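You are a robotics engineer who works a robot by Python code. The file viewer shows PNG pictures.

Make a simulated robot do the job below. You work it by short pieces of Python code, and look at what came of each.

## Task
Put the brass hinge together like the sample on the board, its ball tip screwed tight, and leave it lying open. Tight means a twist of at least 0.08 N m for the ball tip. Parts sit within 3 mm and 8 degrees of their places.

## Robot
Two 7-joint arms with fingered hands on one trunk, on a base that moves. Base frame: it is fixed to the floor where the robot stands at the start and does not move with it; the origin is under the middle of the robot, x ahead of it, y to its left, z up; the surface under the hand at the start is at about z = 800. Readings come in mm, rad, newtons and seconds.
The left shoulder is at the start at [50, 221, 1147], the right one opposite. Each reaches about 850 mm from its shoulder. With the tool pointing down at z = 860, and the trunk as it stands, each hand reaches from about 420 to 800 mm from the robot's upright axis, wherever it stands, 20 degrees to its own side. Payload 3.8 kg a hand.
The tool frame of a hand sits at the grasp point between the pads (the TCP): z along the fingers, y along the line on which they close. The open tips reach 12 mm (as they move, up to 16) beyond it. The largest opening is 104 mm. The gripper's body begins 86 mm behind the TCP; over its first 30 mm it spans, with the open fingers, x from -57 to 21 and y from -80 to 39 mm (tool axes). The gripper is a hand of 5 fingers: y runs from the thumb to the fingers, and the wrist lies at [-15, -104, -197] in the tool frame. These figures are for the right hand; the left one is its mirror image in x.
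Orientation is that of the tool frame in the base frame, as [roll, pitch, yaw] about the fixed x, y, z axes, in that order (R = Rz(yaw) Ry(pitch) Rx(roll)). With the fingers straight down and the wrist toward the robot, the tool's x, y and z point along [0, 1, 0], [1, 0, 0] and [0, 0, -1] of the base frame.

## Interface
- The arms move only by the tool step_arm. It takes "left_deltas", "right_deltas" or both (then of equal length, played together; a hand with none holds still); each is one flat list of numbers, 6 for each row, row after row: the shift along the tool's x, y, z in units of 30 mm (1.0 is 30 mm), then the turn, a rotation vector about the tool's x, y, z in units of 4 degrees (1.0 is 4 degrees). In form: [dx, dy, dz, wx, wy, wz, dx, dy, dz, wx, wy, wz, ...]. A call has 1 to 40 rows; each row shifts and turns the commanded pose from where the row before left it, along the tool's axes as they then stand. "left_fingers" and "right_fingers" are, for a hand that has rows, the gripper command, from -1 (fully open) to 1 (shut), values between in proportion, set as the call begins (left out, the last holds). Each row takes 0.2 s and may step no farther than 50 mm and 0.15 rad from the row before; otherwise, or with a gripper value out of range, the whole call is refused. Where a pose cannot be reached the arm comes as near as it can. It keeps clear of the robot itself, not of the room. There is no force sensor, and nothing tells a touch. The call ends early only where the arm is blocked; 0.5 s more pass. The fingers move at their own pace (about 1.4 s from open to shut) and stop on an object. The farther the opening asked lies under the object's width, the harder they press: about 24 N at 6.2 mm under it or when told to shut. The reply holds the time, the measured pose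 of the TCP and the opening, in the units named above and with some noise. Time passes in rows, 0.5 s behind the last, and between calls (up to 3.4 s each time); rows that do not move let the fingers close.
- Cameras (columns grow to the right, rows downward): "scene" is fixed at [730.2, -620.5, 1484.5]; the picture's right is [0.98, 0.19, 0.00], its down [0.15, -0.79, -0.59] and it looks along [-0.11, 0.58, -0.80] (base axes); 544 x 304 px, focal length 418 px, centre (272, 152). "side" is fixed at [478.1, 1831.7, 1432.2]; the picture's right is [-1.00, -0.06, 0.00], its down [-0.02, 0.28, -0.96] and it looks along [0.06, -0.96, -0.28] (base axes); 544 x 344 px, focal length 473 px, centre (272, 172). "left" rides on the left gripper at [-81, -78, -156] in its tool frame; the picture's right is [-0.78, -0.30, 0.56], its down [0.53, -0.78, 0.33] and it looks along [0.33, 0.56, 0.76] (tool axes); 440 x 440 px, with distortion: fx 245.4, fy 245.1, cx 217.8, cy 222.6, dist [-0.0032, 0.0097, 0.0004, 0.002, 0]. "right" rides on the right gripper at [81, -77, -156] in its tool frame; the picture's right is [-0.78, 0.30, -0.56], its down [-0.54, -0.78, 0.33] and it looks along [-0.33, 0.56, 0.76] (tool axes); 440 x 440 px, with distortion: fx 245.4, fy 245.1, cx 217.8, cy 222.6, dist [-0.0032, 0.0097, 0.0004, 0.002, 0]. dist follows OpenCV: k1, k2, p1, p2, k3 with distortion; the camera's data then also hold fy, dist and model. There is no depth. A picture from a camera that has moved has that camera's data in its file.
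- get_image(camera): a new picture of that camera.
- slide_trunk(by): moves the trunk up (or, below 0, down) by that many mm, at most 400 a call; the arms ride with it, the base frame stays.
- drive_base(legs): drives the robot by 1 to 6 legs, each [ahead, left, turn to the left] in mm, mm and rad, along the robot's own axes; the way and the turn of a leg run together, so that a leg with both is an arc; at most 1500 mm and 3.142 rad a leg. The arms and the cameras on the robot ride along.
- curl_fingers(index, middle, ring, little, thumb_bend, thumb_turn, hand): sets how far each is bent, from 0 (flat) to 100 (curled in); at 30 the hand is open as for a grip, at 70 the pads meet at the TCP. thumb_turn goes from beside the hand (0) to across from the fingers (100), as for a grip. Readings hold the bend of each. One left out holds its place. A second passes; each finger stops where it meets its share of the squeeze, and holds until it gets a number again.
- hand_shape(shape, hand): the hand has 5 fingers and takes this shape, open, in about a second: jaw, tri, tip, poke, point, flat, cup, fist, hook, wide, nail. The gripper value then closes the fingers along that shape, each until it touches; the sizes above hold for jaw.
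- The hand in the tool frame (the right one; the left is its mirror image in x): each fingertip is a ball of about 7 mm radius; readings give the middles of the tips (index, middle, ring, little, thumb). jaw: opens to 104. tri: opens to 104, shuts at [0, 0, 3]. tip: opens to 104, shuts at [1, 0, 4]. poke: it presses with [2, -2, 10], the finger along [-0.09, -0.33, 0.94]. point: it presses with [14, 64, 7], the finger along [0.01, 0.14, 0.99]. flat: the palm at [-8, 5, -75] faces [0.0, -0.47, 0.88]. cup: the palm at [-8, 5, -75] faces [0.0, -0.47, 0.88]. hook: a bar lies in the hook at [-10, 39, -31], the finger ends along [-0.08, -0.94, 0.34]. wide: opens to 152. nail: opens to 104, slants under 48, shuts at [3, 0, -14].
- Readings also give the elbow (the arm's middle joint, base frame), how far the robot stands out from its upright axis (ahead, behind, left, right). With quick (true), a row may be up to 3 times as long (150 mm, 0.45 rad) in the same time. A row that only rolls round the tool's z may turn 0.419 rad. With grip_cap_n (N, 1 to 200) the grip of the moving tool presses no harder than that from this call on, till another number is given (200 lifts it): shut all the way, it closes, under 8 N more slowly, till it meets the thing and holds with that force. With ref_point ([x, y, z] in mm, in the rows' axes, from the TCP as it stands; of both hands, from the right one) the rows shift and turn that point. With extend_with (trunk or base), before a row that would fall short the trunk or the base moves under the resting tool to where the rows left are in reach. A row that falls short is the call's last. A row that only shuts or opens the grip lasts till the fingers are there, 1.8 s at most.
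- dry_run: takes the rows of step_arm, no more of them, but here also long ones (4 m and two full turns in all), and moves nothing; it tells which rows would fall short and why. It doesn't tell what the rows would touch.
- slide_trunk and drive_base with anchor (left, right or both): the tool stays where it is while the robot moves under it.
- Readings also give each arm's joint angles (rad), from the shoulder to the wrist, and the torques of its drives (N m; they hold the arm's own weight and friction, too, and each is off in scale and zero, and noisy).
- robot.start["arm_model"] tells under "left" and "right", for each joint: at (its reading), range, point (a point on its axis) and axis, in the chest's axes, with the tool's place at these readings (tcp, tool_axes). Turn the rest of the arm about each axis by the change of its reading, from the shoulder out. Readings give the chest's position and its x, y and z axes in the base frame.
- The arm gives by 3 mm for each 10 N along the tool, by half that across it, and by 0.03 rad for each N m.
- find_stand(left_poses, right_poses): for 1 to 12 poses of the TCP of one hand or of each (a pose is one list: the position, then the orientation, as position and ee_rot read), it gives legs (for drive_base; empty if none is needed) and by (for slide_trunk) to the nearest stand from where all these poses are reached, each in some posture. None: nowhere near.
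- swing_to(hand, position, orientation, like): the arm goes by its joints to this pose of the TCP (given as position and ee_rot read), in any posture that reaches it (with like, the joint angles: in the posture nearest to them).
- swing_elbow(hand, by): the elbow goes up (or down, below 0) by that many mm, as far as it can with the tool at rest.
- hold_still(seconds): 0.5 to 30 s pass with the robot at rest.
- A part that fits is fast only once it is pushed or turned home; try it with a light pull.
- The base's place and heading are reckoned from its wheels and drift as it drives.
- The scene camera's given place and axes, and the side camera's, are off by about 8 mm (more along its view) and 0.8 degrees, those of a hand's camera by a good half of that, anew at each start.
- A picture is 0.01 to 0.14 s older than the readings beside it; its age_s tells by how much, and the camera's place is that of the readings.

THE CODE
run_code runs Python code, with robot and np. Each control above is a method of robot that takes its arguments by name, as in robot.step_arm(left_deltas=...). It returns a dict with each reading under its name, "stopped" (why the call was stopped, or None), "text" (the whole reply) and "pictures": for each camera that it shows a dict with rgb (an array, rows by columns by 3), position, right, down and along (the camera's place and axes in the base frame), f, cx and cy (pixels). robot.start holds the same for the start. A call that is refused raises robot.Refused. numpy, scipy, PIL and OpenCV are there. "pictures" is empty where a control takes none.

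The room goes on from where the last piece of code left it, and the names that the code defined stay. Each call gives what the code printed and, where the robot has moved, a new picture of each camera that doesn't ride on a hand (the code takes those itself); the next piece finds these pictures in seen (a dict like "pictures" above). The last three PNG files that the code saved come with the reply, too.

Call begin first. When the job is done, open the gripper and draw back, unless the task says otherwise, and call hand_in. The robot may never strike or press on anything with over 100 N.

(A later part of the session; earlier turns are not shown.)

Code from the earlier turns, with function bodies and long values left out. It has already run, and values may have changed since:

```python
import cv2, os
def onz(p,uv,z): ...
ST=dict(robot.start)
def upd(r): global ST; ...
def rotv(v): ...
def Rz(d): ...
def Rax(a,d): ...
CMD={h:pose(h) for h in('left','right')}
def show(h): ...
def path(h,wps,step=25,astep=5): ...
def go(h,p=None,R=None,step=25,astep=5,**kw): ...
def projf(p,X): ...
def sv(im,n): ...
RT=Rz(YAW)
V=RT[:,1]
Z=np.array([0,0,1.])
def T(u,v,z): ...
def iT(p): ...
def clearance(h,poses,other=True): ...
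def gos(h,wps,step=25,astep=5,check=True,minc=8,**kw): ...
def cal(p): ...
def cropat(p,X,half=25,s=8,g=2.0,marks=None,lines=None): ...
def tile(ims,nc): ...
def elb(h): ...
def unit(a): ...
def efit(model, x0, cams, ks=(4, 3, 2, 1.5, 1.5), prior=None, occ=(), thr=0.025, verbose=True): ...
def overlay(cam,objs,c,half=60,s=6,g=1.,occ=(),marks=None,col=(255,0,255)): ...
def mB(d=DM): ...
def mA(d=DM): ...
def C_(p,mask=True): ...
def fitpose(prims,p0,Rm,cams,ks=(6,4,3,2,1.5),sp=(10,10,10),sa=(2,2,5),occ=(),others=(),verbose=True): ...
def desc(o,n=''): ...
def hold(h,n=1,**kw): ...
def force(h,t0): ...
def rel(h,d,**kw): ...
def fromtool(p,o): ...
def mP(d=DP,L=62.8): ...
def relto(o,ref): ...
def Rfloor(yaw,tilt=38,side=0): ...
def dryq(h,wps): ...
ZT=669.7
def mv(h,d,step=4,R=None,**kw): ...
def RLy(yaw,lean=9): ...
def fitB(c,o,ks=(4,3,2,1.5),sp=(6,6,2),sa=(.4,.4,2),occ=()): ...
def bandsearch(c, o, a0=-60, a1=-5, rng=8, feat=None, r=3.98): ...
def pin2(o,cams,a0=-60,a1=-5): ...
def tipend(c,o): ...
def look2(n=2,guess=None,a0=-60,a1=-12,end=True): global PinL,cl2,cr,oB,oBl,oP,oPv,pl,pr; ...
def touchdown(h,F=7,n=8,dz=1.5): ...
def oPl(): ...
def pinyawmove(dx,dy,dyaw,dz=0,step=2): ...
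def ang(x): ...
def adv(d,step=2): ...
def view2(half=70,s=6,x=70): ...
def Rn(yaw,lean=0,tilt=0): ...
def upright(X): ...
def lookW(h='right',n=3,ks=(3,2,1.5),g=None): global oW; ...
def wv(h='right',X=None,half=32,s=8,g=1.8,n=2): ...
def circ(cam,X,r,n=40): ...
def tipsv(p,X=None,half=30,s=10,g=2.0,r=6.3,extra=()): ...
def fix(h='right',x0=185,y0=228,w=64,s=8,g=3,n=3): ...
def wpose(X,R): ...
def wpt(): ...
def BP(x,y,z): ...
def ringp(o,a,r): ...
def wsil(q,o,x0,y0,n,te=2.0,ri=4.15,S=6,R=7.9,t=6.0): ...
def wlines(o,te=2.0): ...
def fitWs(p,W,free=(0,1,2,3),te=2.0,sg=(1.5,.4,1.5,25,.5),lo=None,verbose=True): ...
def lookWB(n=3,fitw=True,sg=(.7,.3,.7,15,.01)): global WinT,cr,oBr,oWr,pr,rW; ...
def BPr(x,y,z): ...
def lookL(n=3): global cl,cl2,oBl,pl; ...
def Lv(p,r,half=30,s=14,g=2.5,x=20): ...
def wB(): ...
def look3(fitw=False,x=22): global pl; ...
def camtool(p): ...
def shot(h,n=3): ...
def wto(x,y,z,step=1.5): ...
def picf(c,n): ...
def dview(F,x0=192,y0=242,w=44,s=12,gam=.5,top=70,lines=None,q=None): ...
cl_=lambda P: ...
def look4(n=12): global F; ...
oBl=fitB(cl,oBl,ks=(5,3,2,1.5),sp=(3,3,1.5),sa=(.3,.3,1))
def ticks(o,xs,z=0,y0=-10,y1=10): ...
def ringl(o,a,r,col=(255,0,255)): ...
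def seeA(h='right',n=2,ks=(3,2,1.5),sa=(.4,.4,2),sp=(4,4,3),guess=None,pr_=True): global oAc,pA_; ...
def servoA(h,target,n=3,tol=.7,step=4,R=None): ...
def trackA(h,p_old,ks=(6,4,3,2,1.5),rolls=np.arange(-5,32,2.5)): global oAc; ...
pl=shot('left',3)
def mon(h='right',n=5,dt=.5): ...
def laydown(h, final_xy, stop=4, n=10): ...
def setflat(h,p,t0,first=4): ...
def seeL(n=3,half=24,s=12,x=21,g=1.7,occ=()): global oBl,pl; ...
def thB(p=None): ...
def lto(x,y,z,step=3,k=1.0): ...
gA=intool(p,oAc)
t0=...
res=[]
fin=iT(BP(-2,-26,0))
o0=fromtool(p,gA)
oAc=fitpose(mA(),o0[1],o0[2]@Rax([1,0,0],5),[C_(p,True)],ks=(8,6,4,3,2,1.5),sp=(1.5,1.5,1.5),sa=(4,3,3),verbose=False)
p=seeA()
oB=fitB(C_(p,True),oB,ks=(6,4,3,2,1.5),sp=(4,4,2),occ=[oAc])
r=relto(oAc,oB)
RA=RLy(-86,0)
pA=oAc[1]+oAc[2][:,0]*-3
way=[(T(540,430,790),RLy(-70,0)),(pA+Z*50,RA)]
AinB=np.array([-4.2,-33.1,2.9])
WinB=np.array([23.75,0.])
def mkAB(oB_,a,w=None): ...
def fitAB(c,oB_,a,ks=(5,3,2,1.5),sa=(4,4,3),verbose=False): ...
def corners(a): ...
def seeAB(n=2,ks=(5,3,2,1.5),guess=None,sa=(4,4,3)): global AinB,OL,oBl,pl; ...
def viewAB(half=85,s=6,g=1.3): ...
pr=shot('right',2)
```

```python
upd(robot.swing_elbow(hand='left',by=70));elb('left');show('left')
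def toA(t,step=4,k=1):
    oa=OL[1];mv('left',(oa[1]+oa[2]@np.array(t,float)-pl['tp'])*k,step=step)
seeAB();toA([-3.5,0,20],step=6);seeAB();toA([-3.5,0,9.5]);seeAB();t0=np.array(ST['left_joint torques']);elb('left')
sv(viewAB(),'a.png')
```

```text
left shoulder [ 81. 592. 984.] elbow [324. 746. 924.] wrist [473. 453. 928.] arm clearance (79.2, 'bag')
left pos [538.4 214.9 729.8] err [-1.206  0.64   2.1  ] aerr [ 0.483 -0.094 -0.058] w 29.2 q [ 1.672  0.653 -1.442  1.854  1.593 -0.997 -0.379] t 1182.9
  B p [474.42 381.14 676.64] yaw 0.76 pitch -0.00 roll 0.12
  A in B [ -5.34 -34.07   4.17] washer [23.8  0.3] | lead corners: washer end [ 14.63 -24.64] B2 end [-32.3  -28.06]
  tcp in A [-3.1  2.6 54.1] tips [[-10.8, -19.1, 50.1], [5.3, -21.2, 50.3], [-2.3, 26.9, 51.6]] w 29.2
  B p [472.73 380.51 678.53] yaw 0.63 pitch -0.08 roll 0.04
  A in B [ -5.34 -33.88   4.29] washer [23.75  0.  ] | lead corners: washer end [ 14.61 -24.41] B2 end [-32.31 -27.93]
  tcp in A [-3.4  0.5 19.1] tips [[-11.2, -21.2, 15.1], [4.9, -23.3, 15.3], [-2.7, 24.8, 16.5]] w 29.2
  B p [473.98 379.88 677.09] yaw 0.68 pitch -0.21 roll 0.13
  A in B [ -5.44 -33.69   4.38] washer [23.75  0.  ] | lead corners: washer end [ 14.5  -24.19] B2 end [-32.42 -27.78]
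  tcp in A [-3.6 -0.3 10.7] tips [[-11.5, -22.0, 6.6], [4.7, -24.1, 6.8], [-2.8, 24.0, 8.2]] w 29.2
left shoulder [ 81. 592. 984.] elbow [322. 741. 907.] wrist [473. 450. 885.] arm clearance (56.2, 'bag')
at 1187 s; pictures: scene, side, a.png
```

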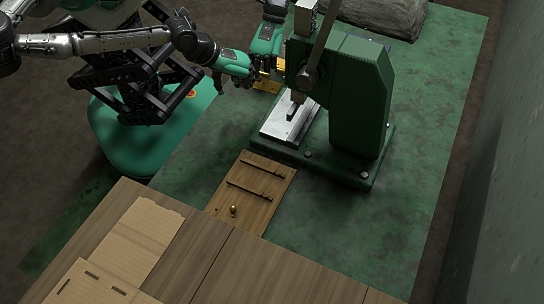

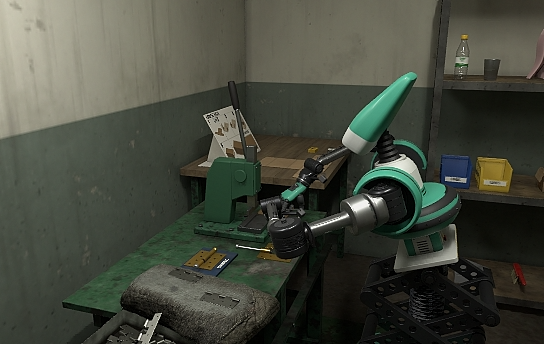

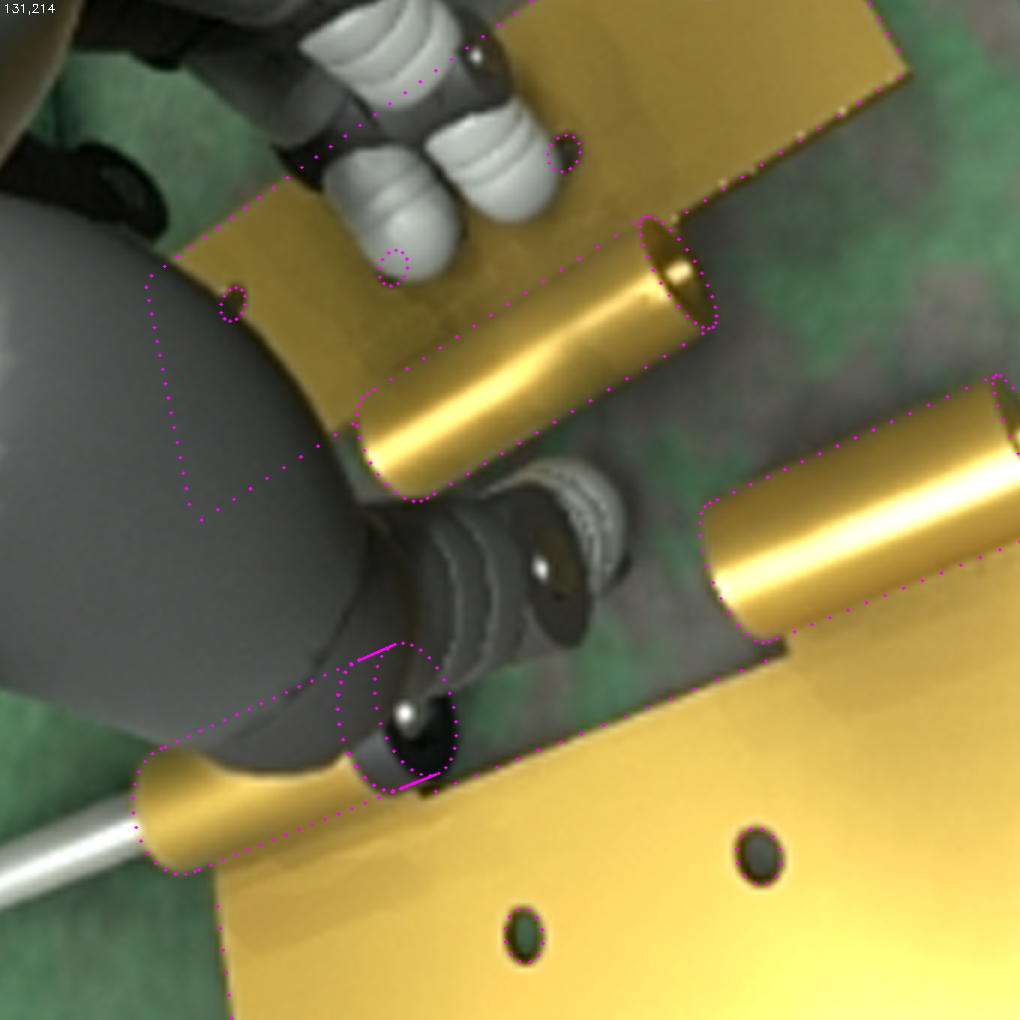

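```python
toA([-3.5,0,7],step=2);seeAB();print(force('left',t0).round(1))
hold('left',1,fingers=1,grip_cap_n=6,quiet=True);hold('left',3,quiet=True);hold('left',2,fingers=1,grip_cap_n=8,quiet=True);seeAB();print(force('left',t0).round(1))
sv(viewAB(),'a.png')
```

```text
B p [473.95 380.33 676.63] yaw 0.67 pitch -0.20 roll 0.18
  A in B [ -5.45 -33.64   4.38] washer [23.75  0.  ] | lead corners: washer end [ 14.49 -24.14] B2 end [-32.43 -27.73]
  tcp in A [-3.2 -0.7  7.4] tips [[-11.0, -22.4, 3.4], [5.1, -24.5, 3.7], [-2.4, 23.6, 4.8]] w 30.2
[-0.2  0.2  2.8]
  B p [473.44 379.83 675.49] yaw 0.61 pitch -0.23 roll 0.13
  A in B [ -5.56 -32.44   4.16] washer [23.75  0.  ] | lead corners: washer end [ 14.41 -23.02] B2 end [-32.51 -26.43]
  tcp in A [-3.4 -0.8  7.5] tips [[-11.5, -12.7, 3.6], [6.0, -13.2, 3.7], [-2.8, 12.0, 4.8]] w 9.6
[-0.5  1.5  3.1]
at 1191 s; pictures: scene, side, a.png
```

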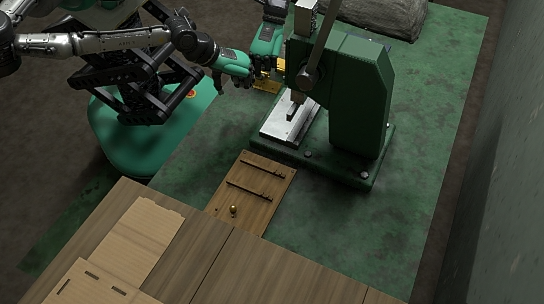

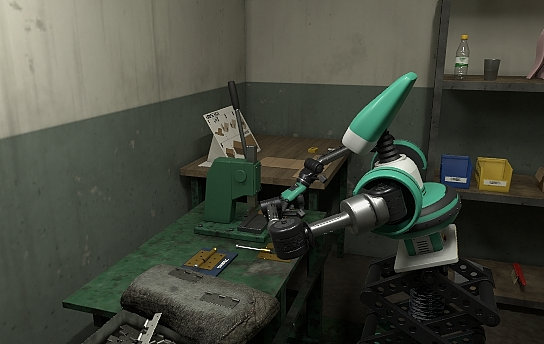

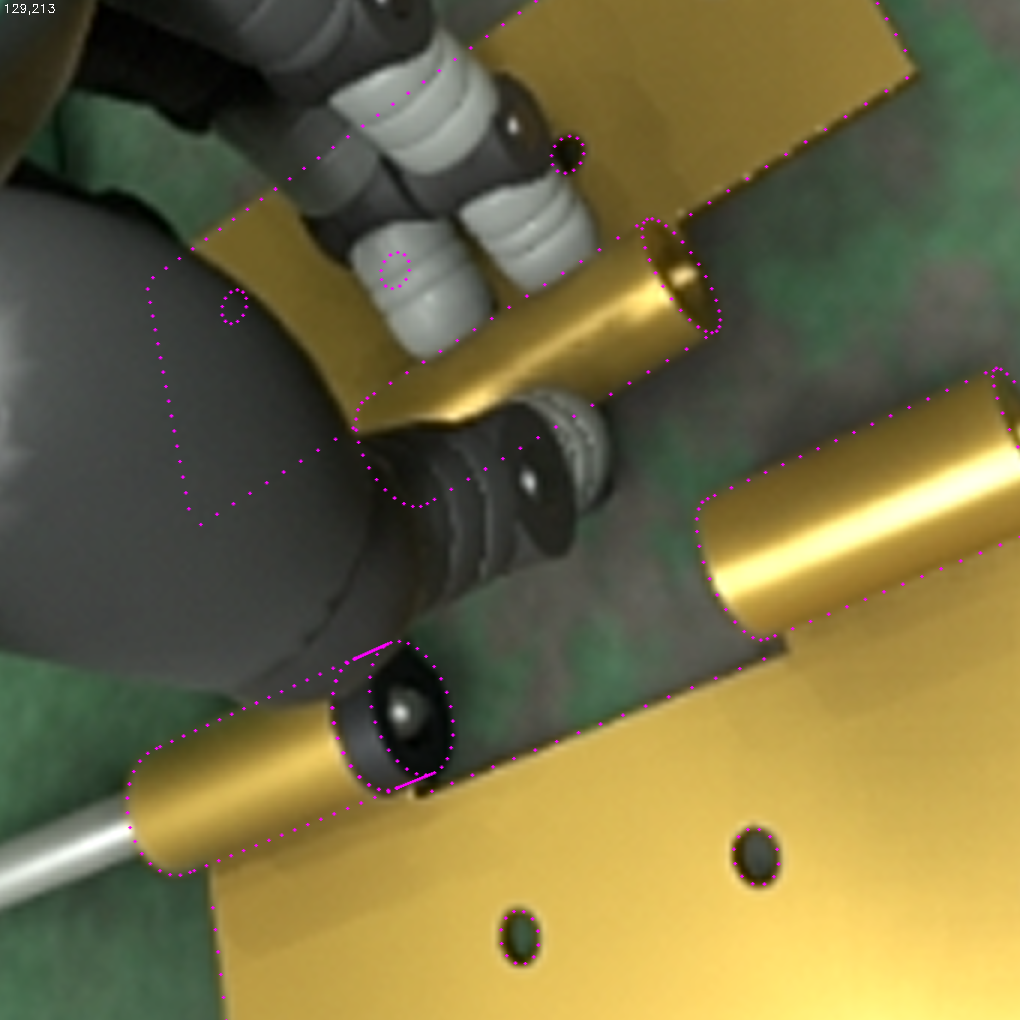

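```python
def moveA(dx,dy,dyaw=0,dz=0,step=2,astep=1):
    p_,R_=CMD['left'];Xb=unit(oBl[2][:,0]*[1,1,0]);Yb=np.cross(Z,Xb)
    piv=p_+(OL[1][1]-pl['tp']);Rr=Rz(dyaw or 1e-9)
    go('left',piv+Rr@(p_-piv)+Xb*dx+Yb*dy+Z*dz,Rr@R_,step=step,astep=astep,check=False,quiet=True)
def Ato(x,y,yaw,k=1,dz=0,**kw):
    d=(np.array([x,y,yaw])-AinB)*k;moveA(*d,dz=dz,**kw);seeAB(guess=AinB+d);print('  F',force('left',t0).round(1))
Ato(-2.5,-21,5.5,step=2.5)
sv(viewAB(),'a.png')
```

```text
B p [474.37 380.36 677.18] yaw 0.67 pitch -0.19 roll 0.07
  A in B [ -2.6  -23.59   4.09] washer [23.75  0.  ] | lead corners: washer end [ 17.38 -14.19] B2 end [-29.55 -17.55]
  tcp in A [-3.1  0.1  7.6] tips [[-11.1, -12.0, 3.7], [6.4, -12.2, 3.8], [-2.8, 12.9, 4.9]] w 10.4
  F [-0.7 -1.6  3.1]
at 1193 s; pictures: scene, side, a.png
```

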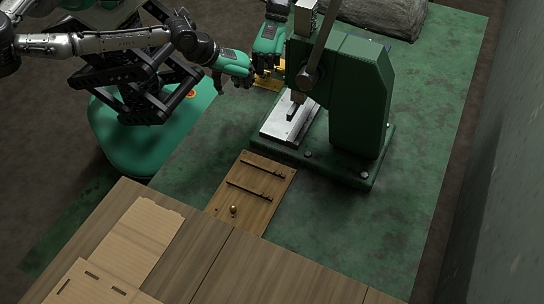

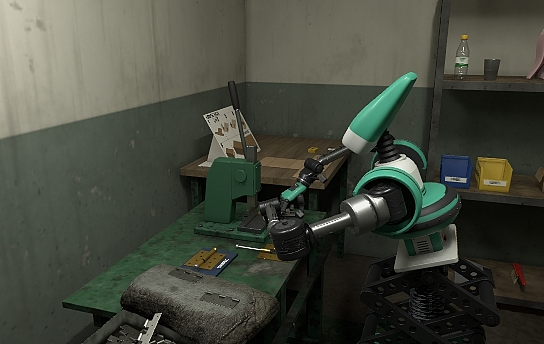

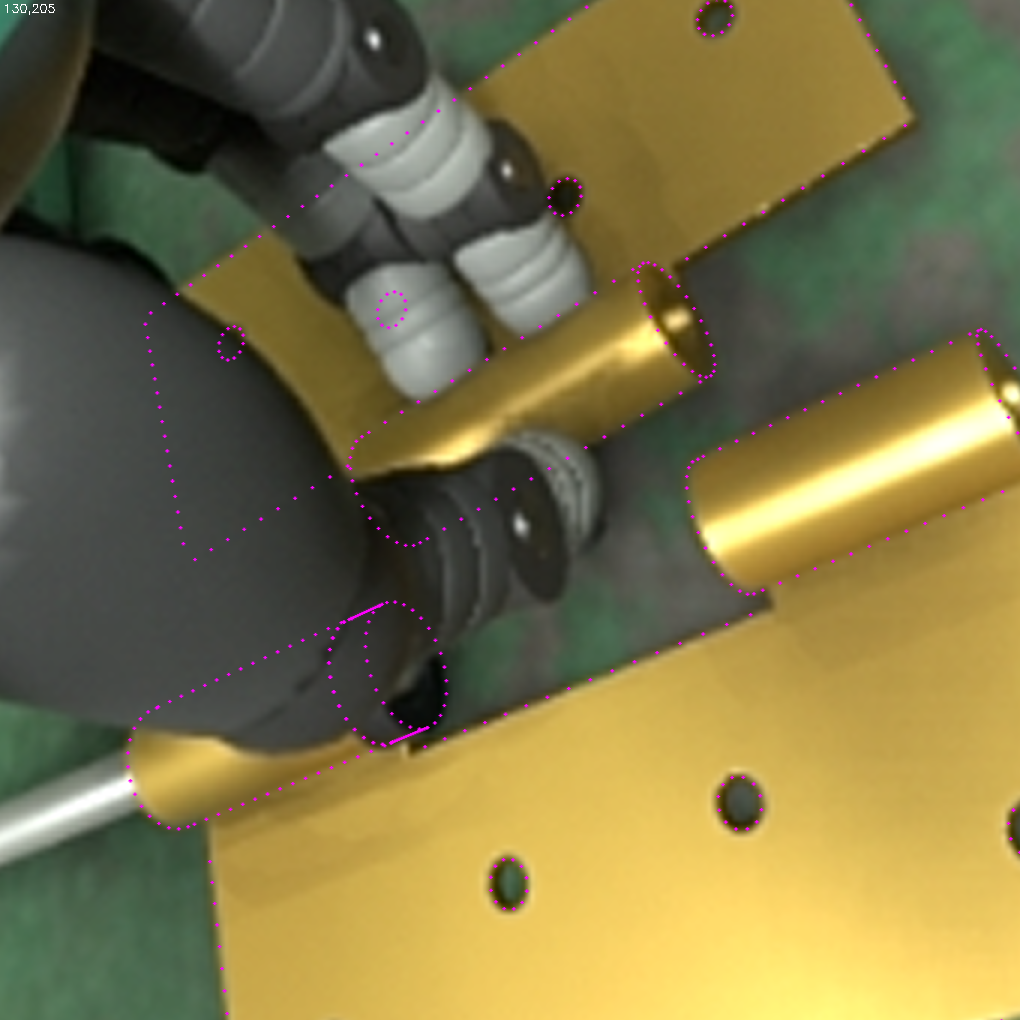

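```python
Ato(-1.8,-18.5,6.2,step=1.5)
pr=shot('right',3)
sv(tile([viewAB(60,7),cropat(pr,oB[1],42,10,1.5)],2),'a.png')
```

```text
B p [473.84 379.64 676.37] yaw 0.60 pitch -0.20 roll 0.04
  A in B [ -1.94 -18.27   5.91] washer [23.75  0.  ] | lead corners: washer end [17.74 -8.25] B2 end [-29.06 -13.09]
  tcp in A [-2.9 -0.1  7.6] tips [[-10.8, -12.2, 3.8], [5.0, -11.6, 3.6], [-2.6, 12.7, 4.9]] w 9.9
  F [ 0.2 -1.1  3.3]
at 1195 s; pictures: scene, side, a.png
```

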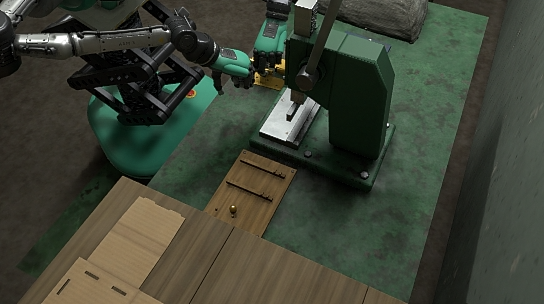

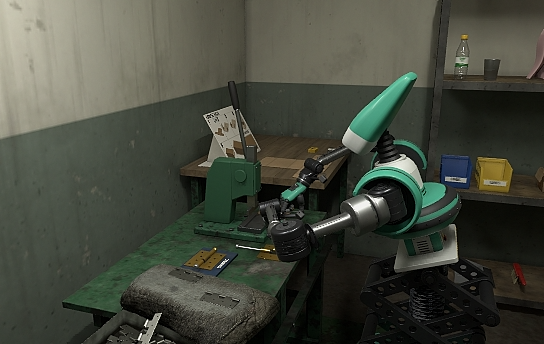

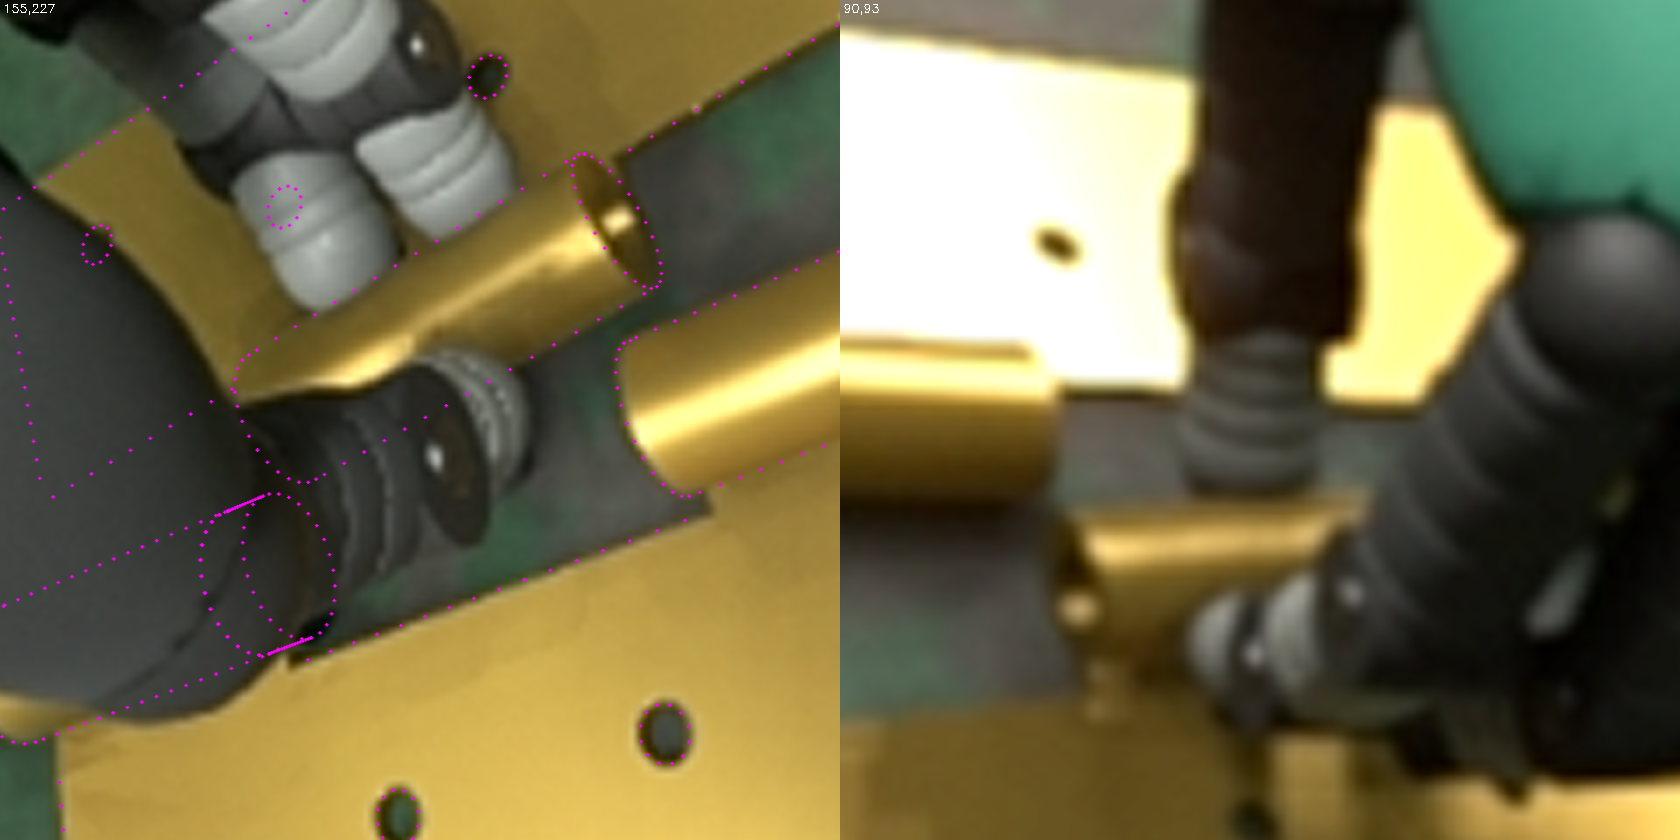

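```python
Ato(-1.2,-15.3,5.9,step=1.2)
ims=[viewAB(60,5)]
k1,k2=corners(AinB)
Ato(AinB[0]+(20.5-k1[0])*.75,-15.0,5.9,step=1);ims.append(viewAB(60,5))
sv(tile(ims,3),'a.png')
```

```text
B p [474.36 381.04 676.07] yaw 0.68 pitch -0.23 roll -0.01
  A in B [ -1.67 -15.27   6.41] washer [23.75  0.  ] | lead corners: washer end [17.91 -5.07] B2 end [-28.84 -10.32]
  tcp in A [-2.7 -0.1  7.7] tips [[-10.7, -12.2, 3.9], [5.1, -11.7, 3.7], [-2.3, 12.7, 5.0]] w 9.9
  F [-0.1 -1.2  3.6]
  B p [474.55 379.18 677.18] yaw 0.66 pitch -0.13 roll -0.03
  A in B [ -0.56 -14.66   6.39] washer [23.77  0.02] | lead corners: washer end [19.03 -4.47] B2 end [-27.73  -9.71]
  tcp in A [-2.2 -0.3  7.7] tips [[-10.3, -12.4, 3.9], [6.0, -12.4, 4.5], [-3.5, 12.3, 4.3]] w 9.9
  F [-1.8 -0.3  3.9]
at 1198 s; pictures: scene, side, a.png
```

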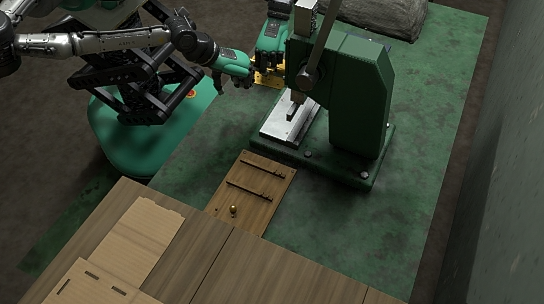

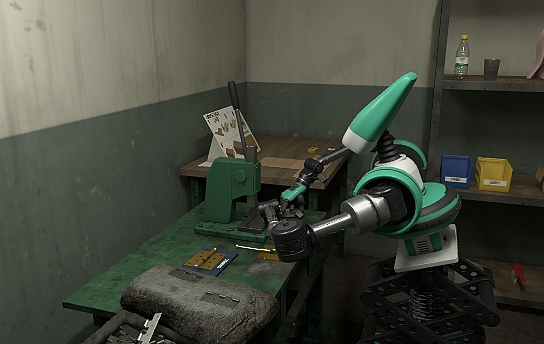

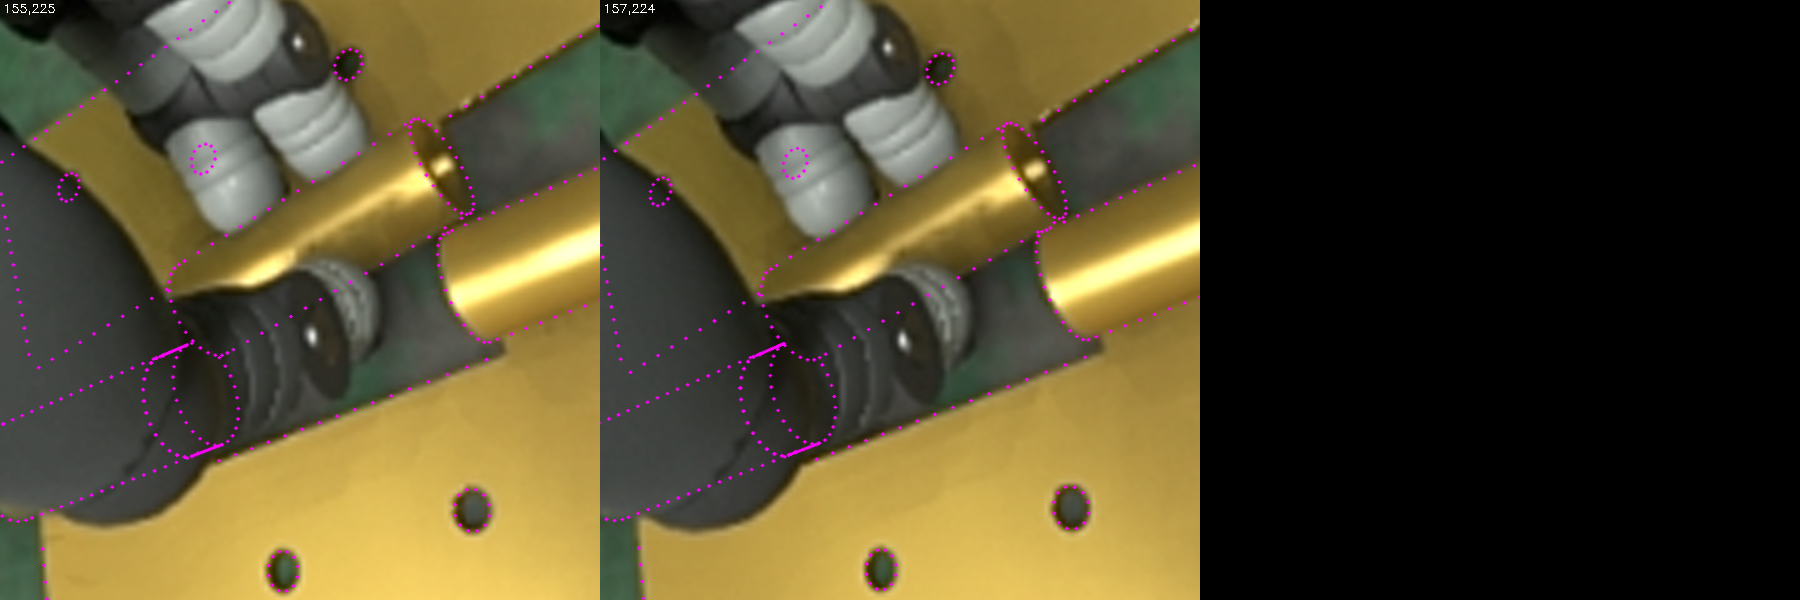

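```python
pr0=shot('right',4);cr0=C_(pr0,False)
def patch(p,X,w=22):
    uv=np.round(projf(cal(pr0),X)[0]).astype(int);return uv
g0=pr0['rgb'].astype(np.float32).mean(2)
FE=[BP(-62,0,0),BP(-60,48,-5),BP(-46,38,-5)]
def Bshift(n=4):
    g=picf('right',n).mean(2);out=[]
    for X in FE[:2]:
        u,v=patch(pr0,X);a=np.sqrt(g0[v-12:v+13,u-12:u+13]+4);b=np.sqrt(g[v-12:v+13,u-12:u+13]+4)
        W=np.eye(2,3,dtype=np.float32)
        try: cv2.findTransformECC(a,b,W,cv2.MOTION_TRANSLATION,(3,60,1e-5),None,1)
        except Exception as e: out.append(None);continue
        q=cal(pr0);d=onz(q,np.array([u,v])+W[:,2],X[2])-onz(q,np.array([u,v],float),X[2]);out.append((d@oB[2])[:2].round(2).tolist())
    print('  B shift at B2 end, at plate corner',out)
Bshift()
moveA(1.6,0,-.8,step=.8);seeAB(guess=AinB+[1.3,0,-.5]);Bshift();print(force('left',t0).round(1))
sv(viewAB(45,10),'a.png')
```

```text
B shift at B2 end, at plate corner [[0.0, 0.0], [0.0, 0.01]]
  B p [473.79 380.59 676.88] yaw 0.70 pitch -0.17 roll 0.01
  A in B [  1.07 -13.96   6.05] washer [23.77 -0.02] | lead corners: washer end [20.72 -3.88] B2 end [-26.07  -8.84]
  tcp in A [-2.4 -0.4  7.6] tips [[-10.6, -12.5, 3.8], [6.7, -12.6, 3.5], [-2.5, 12.5, 4.1]] w 11.0
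  B shift at B2 end, at plate corner [[-0.05, -0.03], [-0.03, 0.05]]
[-1.5 -0.5  3.4]
at 1200 s; pictures: scene, side, a.png
```

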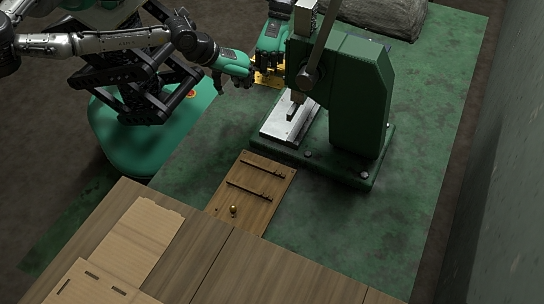

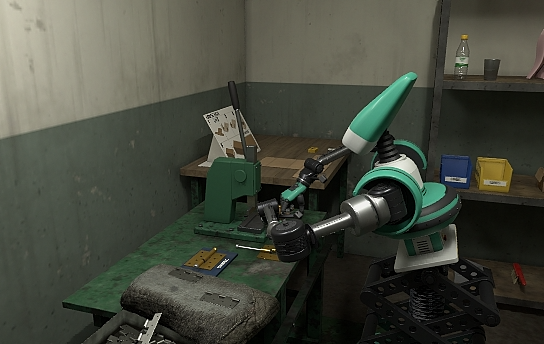

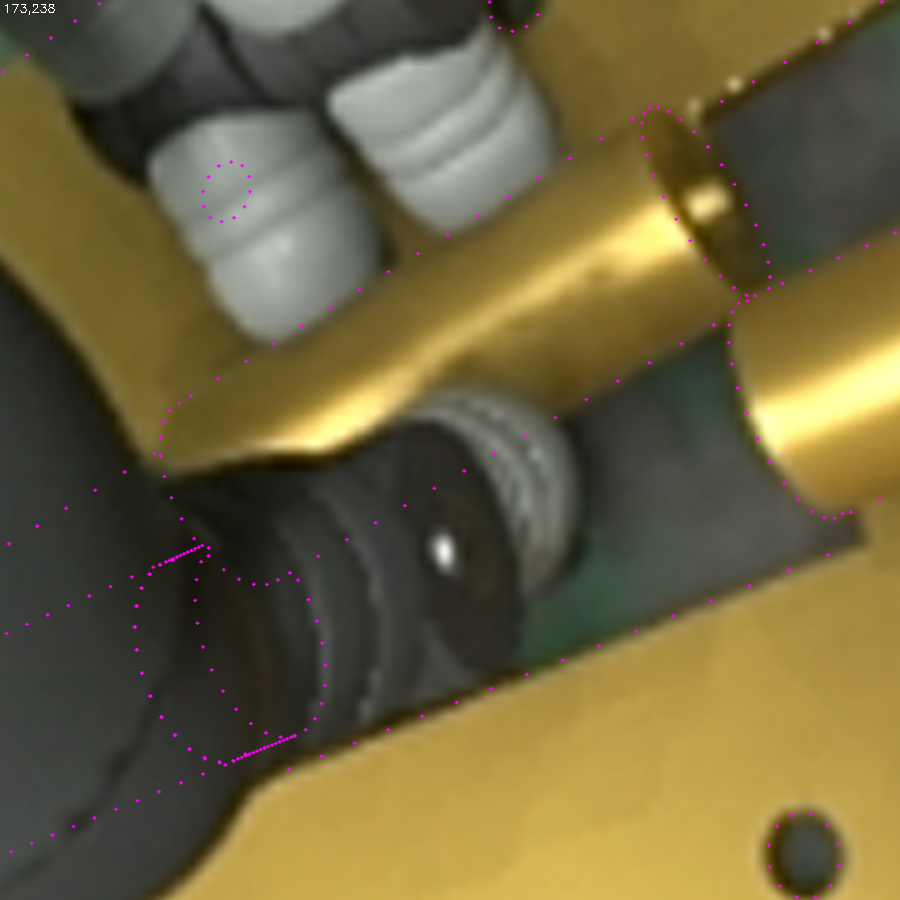

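```python
moveA(-.3,2.6,-3.6,step=.8,astep=.8);seeAB(guess=AinB+[-.4,2.5,-3]);Bshift();print(force('left',t0).round(1))
sv(viewAB(45,10),'a.png')
```

```text
B p [474.55 379.36 677.57] yaw 0.86 pitch -0.14 roll -0.00
  A in B [  0.86 -11.57   4.17] washer [23.79 -0.01] | lead corners: washer end [20.83 -2.15] B2 end [-26.09  -5.57]
  tcp in A [-2.4 -0.6  7.6] tips [[-10.9, -12.3, 3.8], [6.6, -12.6, 4.4], [-2.0, 12.4, 4.2]] w 10.4
  B shift at B2 end, at plate corner [[0.38, -0.13], [0.21, -0.05]]
[-1.2 -0.7  3.6]
at 1201 s; pictures: scene, side, a.png
```

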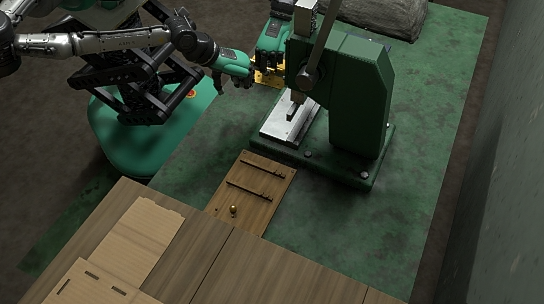

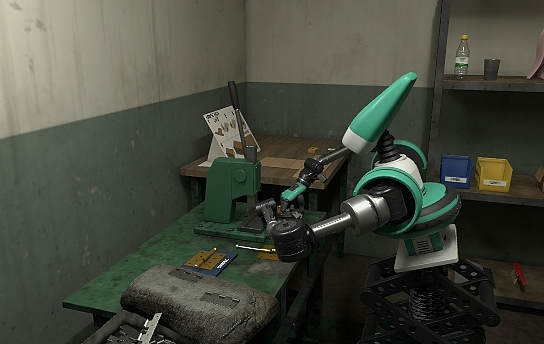

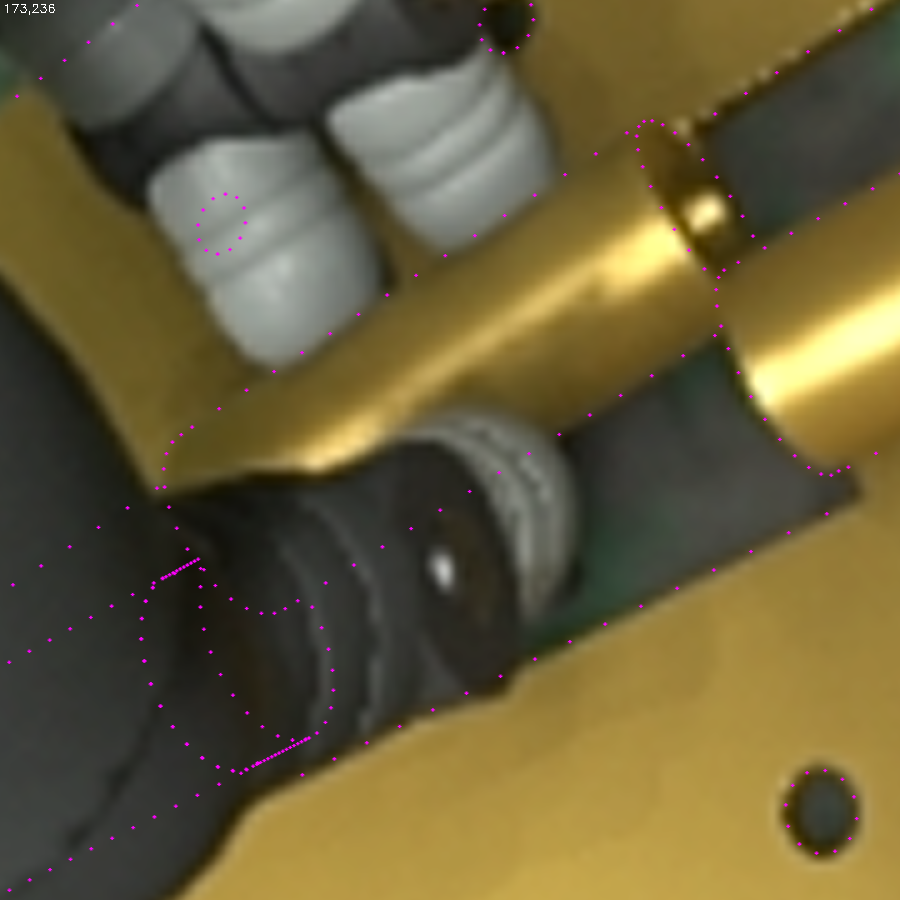

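```python
moveA(-.7,3.5,-4.0,step=.8,astep=.8);seeAB(guess=AinB+[-.5,3.4,-3.3]);Bshift();print(force('left',t0).round(1));ims=[viewAB(45,6)]
d=np.array([-.2,3.8,-AinB[2]*.8]);moveA(*d,step=.8,astep=.8);seeAB(guess=AinB+d);Bshift();print(force('left',t0).round(1));ims.append(viewAB(45,6))
sv(tile(ims,2),'a.png')
```

```text
B p [474.92 380.82 676.7 ] yaw 0.98 pitch -0.18 roll -0.05
  A in B [ 0.43 -8.32 -0.06] washer [23.78 -0.02] | lead corners: washer end [21.04 -0.39] B2 end [-26.01  -0.34]
  tcp in A [-2.6 -0.4  7.6] tips [[-11.2, -12.1, 3.8], [6.3, -12.5, 4.4], [-2.2, 12.5, 4.1]] w 10.1
  B shift at B2 end, at plate corner [[1.0, -0.02], [0.69, 0.17]]
[-0.1 -2.3  3. ]
  B p [475.8  381.32 676.95] yaw 1.17 pitch -0.14 roll -0.02
  A in B [ 0.09 -4.75 -1.95] washer [23.77  0.02] | lead corners: washer end [20.95  2.49] B2 end [-26.08   4.09]
  tcp in A [-3.1 -0.4  7.8] tips [[-11.2, -12.4, 4.0], [6.2, -12.7, 4.5], [-2.2, 12.5, 5.3]] w 10.0
  B shift at B2 end, at plate corner [[0.93, -0.04], [0.62, 0.16]]
[ 0.6 -1.9  3. ]
at 1205 s; pictures: scene, side, a.png
```

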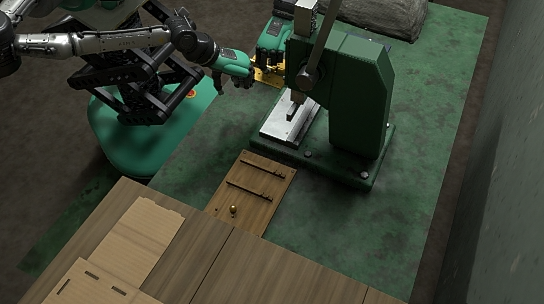

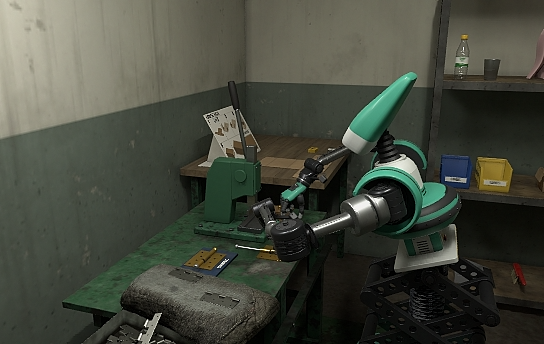

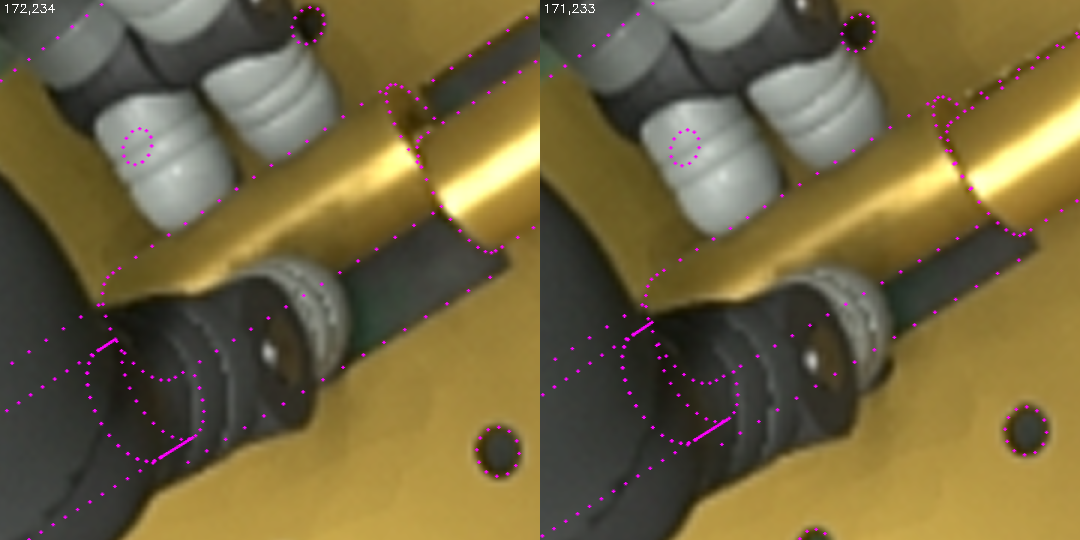

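```python
d=np.array([0,3.0,1.9]);moveA(*d,step=.8,astep=.6);seeAB(guess=AinB+d*[1,1,.7]);Bshift();print(force('left',t0).round(1));ims=[viewAB(45,6)]
d=np.array([0,-AinB[1]-.3,-AinB[2]*.8]);moveA(*d,step=.6,astep=.6);seeAB(guess=AinB+d*[1,1,.7]);Bshift();print(force('left',t0).round(1));ims.append(viewAB(45,6))
ims.append(cropat(pl,oBl[1],45,6,1.3))
sv(tile(ims,3),'a.png')
```

```text
B p [474.92 379.23 676.96] yaw 1.11 pitch -0.15 roll -0.14
  A in B [-0.01 -2.33 -1.03] washer [23.73  0.03] | lead corners: washer end [20.73  5.25] B2 end [-26.31   6.09]
  tcp in A [-2.8 -0.3  7.8] tips [[-10.8, -12.4, 4.1], [6.6, -12.5, 4.5], [-2.4, 12.6, 5.0]] w 9.9
  B shift at B2 end, at plate corner [[1.02, -0.06], [0.72, 0.05]]
[-0.2 -1.5  3.6]
  B p [475.27 381.6  676.78] yaw 1.19 pitch -0.09 roll -0.23
  A in B [0.39 0.16 0.09] washer [23.75 -0.04] | lead corners: washer end [20.98  8.14] B2 end [-26.07   8.07]
  tcp in A [-3.  -0.2  7.7] tips [[-11.0, -12.3, 3.8], [6.4, -12.4, 4.3], [-2.6, 12.7, 4.9]] w 9.9
  B shift at B2 end, at plate corner [[1.05, 0.02], [0.74, 0.15]]
[ 0.2 -1.9  5.1]
at 1208 s; pictures: scene, side, a.png
```

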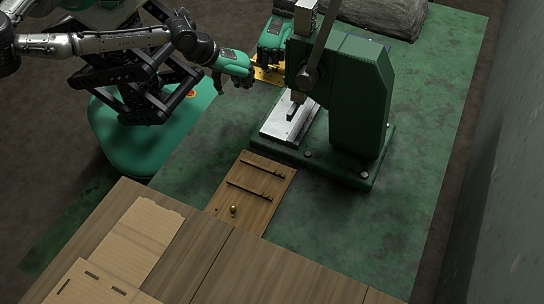

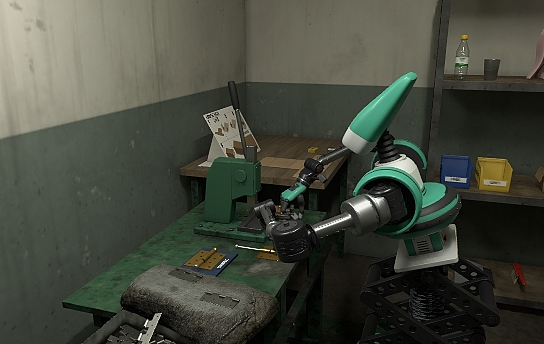

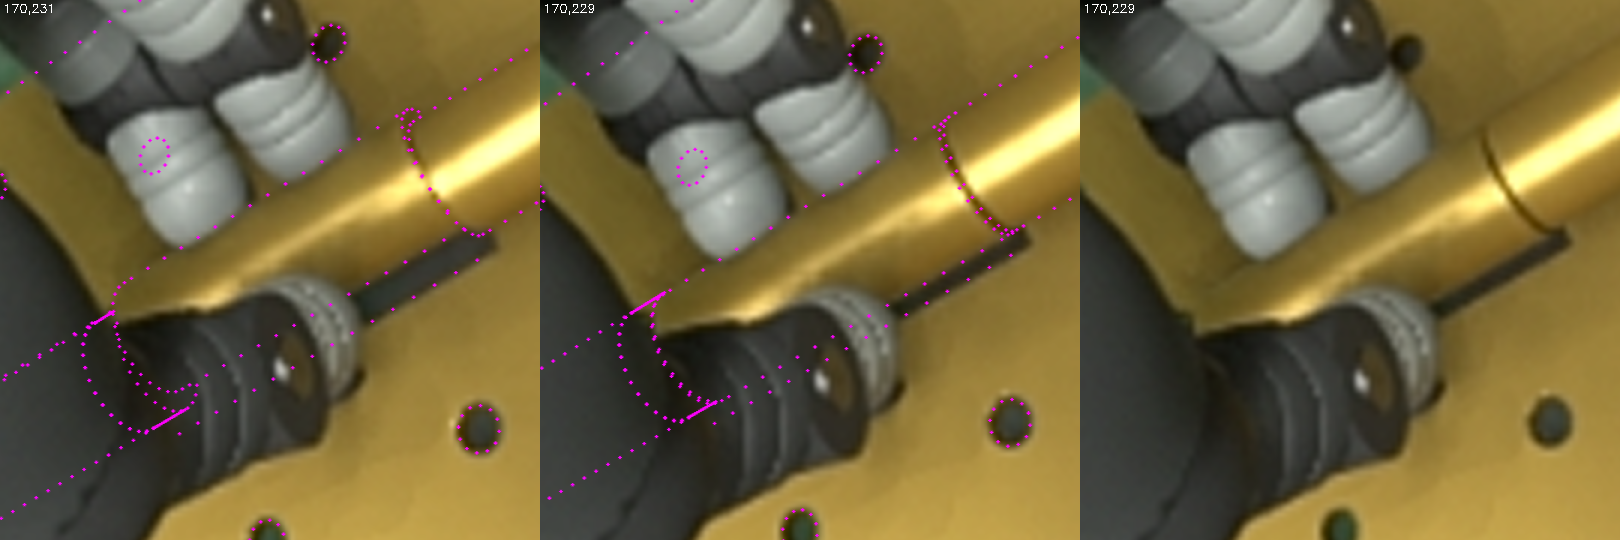

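```python
hold('left',2,fingers=1,grip_cap_n=3,quiet=True)
hold('left',2,fingers=0.55,quiet=True);hold('left',1,quiet=True);seeAB();Bshift()
rel('left',[0,0,30],step=4,quiet=True,grip_cap_n=200)
rel('left',[85,0,5],step=14,quiet=True);seeAB();Bshift();elb('left')
sv(tile([viewAB(100,4),cropat(pl,oBl[1]+oBl[2][:,0]*22,25,16,1.6)],2),'a.png')
```

```text
B p [475.42 380.45 676.87] yaw 1.15 pitch -0.05 roll -0.24
  A in B [0.38 0.08 0.01] washer [23.74 -0.07] | lead corners: washer end [20.98  8.03] B2 end [-26.07   8.03]
  tcp in A [-2.4  1.2  7.3] tips [[-10.9, -18.5, 2.9], [7.0, -16.8, 4.0], [-2.9, 19.4, 4.3]] w 24.7
  B shift at B2 end, at plate corner [[0.98, -0.11], [0.72, 0.04]]
  B p [475.13 380.03 677.45] yaw 1.25 pitch 0.08 roll -0.18
  A in B [0.42 0.14 0.01] washer [23.86  0.68] | lead corners: washer end [21.02  8.09] B2 end [-26.03   8.08]
  tcp in A [81.  -2.7 40. ] tips [[72.3, -22.2, 35.0], [88.2, -21.0, 36.5], [81.3, 17.0, 36.6]] w 21.5
  B shift at B2 end, at plate corner [[0.77, 0.14], [0.6, 0.45]]
left shoulder [ 80. 592. 982.] elbow [336. 718. 916.] wrist [568. 484. 912.] arm clearance (70.0, 'bag')
at 1216 s; pictures: scene, side, a.png
```

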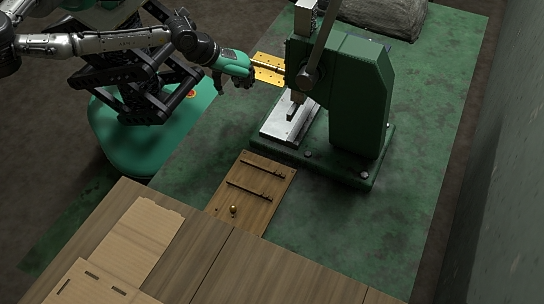

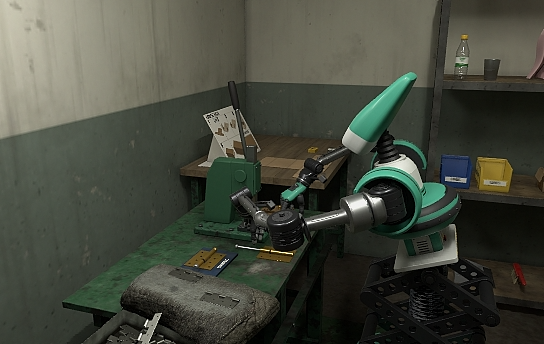

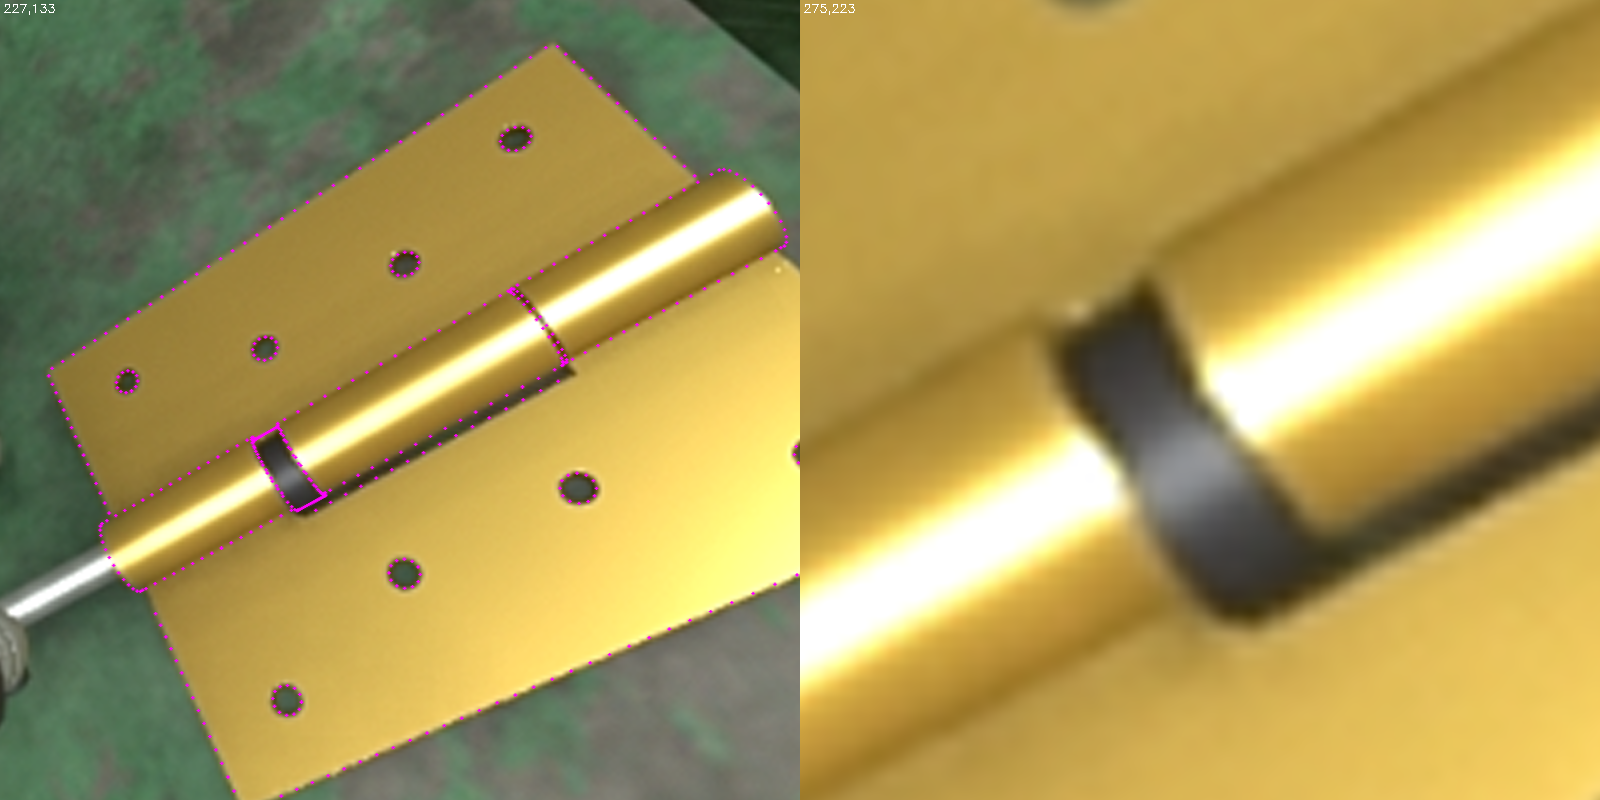

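```python
ixL=np.array([-7.7,18.3,3.8])
def ixB(): return (pl['tp']+pl['tR']@ixL-oBl[1])@oBl[2]
def ito(x,y,z,step=3,k=1.0,R=None):
    go('left',CMD['left'][0]+oBl[2]@(np.array([x,y,z])-ixB())*k,R,step=step,check=False,quiet=True)
print(ST['left_fingertips'],ixB())
tgt=CMD['left'][0]+oBl[2]@(np.array([176,0,25])-ixB());RP=RLy(-89,0)
print(dryq('left',[(tgt,RP),(tgt-Z*24,RP)]),clearance('left',[(tgt,RP),(tgt-Z*24,RP)]))
ito(176,0,25,step=12,R=RP);seeAB(sa=(.3,.3,.3));print(ixB().round(1));elb('left')
oPn=(mP(),oBl[1]+oBl[2][:,0]*91,oBl[2])
sv(overlay(C_(pl,False),OL+[oPn],oBl[1]+oBl[2][:,0]*110,110,4,1.3),'a.png')
```

```text
[[-8.7, 19.6, 4.9], [7.2, 18.3, 3.3], [25.2, -7.4, -54.8], [37.8, -7.6, -61.7], [0.2, -19.6, 3.6]] [ 73.72  -20.78   36.084]
ok (np.float64(43.3), 'green', 'sphere', 9, 'row', 1)
  B p [474.24 380.47 677.39] yaw 1.28 pitch 0.11 roll -0.19
  A in B [0.31 0.19 0.01] washer [23.84 -0.03] | lead corners: washer end [20.91  8.14] B2 end [-26.14   8.14]
  tcp in A [185.2  18.4  28.2] tips [[176.4, -1.2, 23.2], [192.3, 0.0, 24.8], [185.5, 38.0, 24.7]] w 21.5
[177.7   0.3  24.3]
left shoulder [ 80. 592. 982.] elbow [365. 625. 924.] wrist [672. 507. 902.] arm clearance (83.0, 'bag')
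at 1219 s; pictures: scene, side, a.png
```

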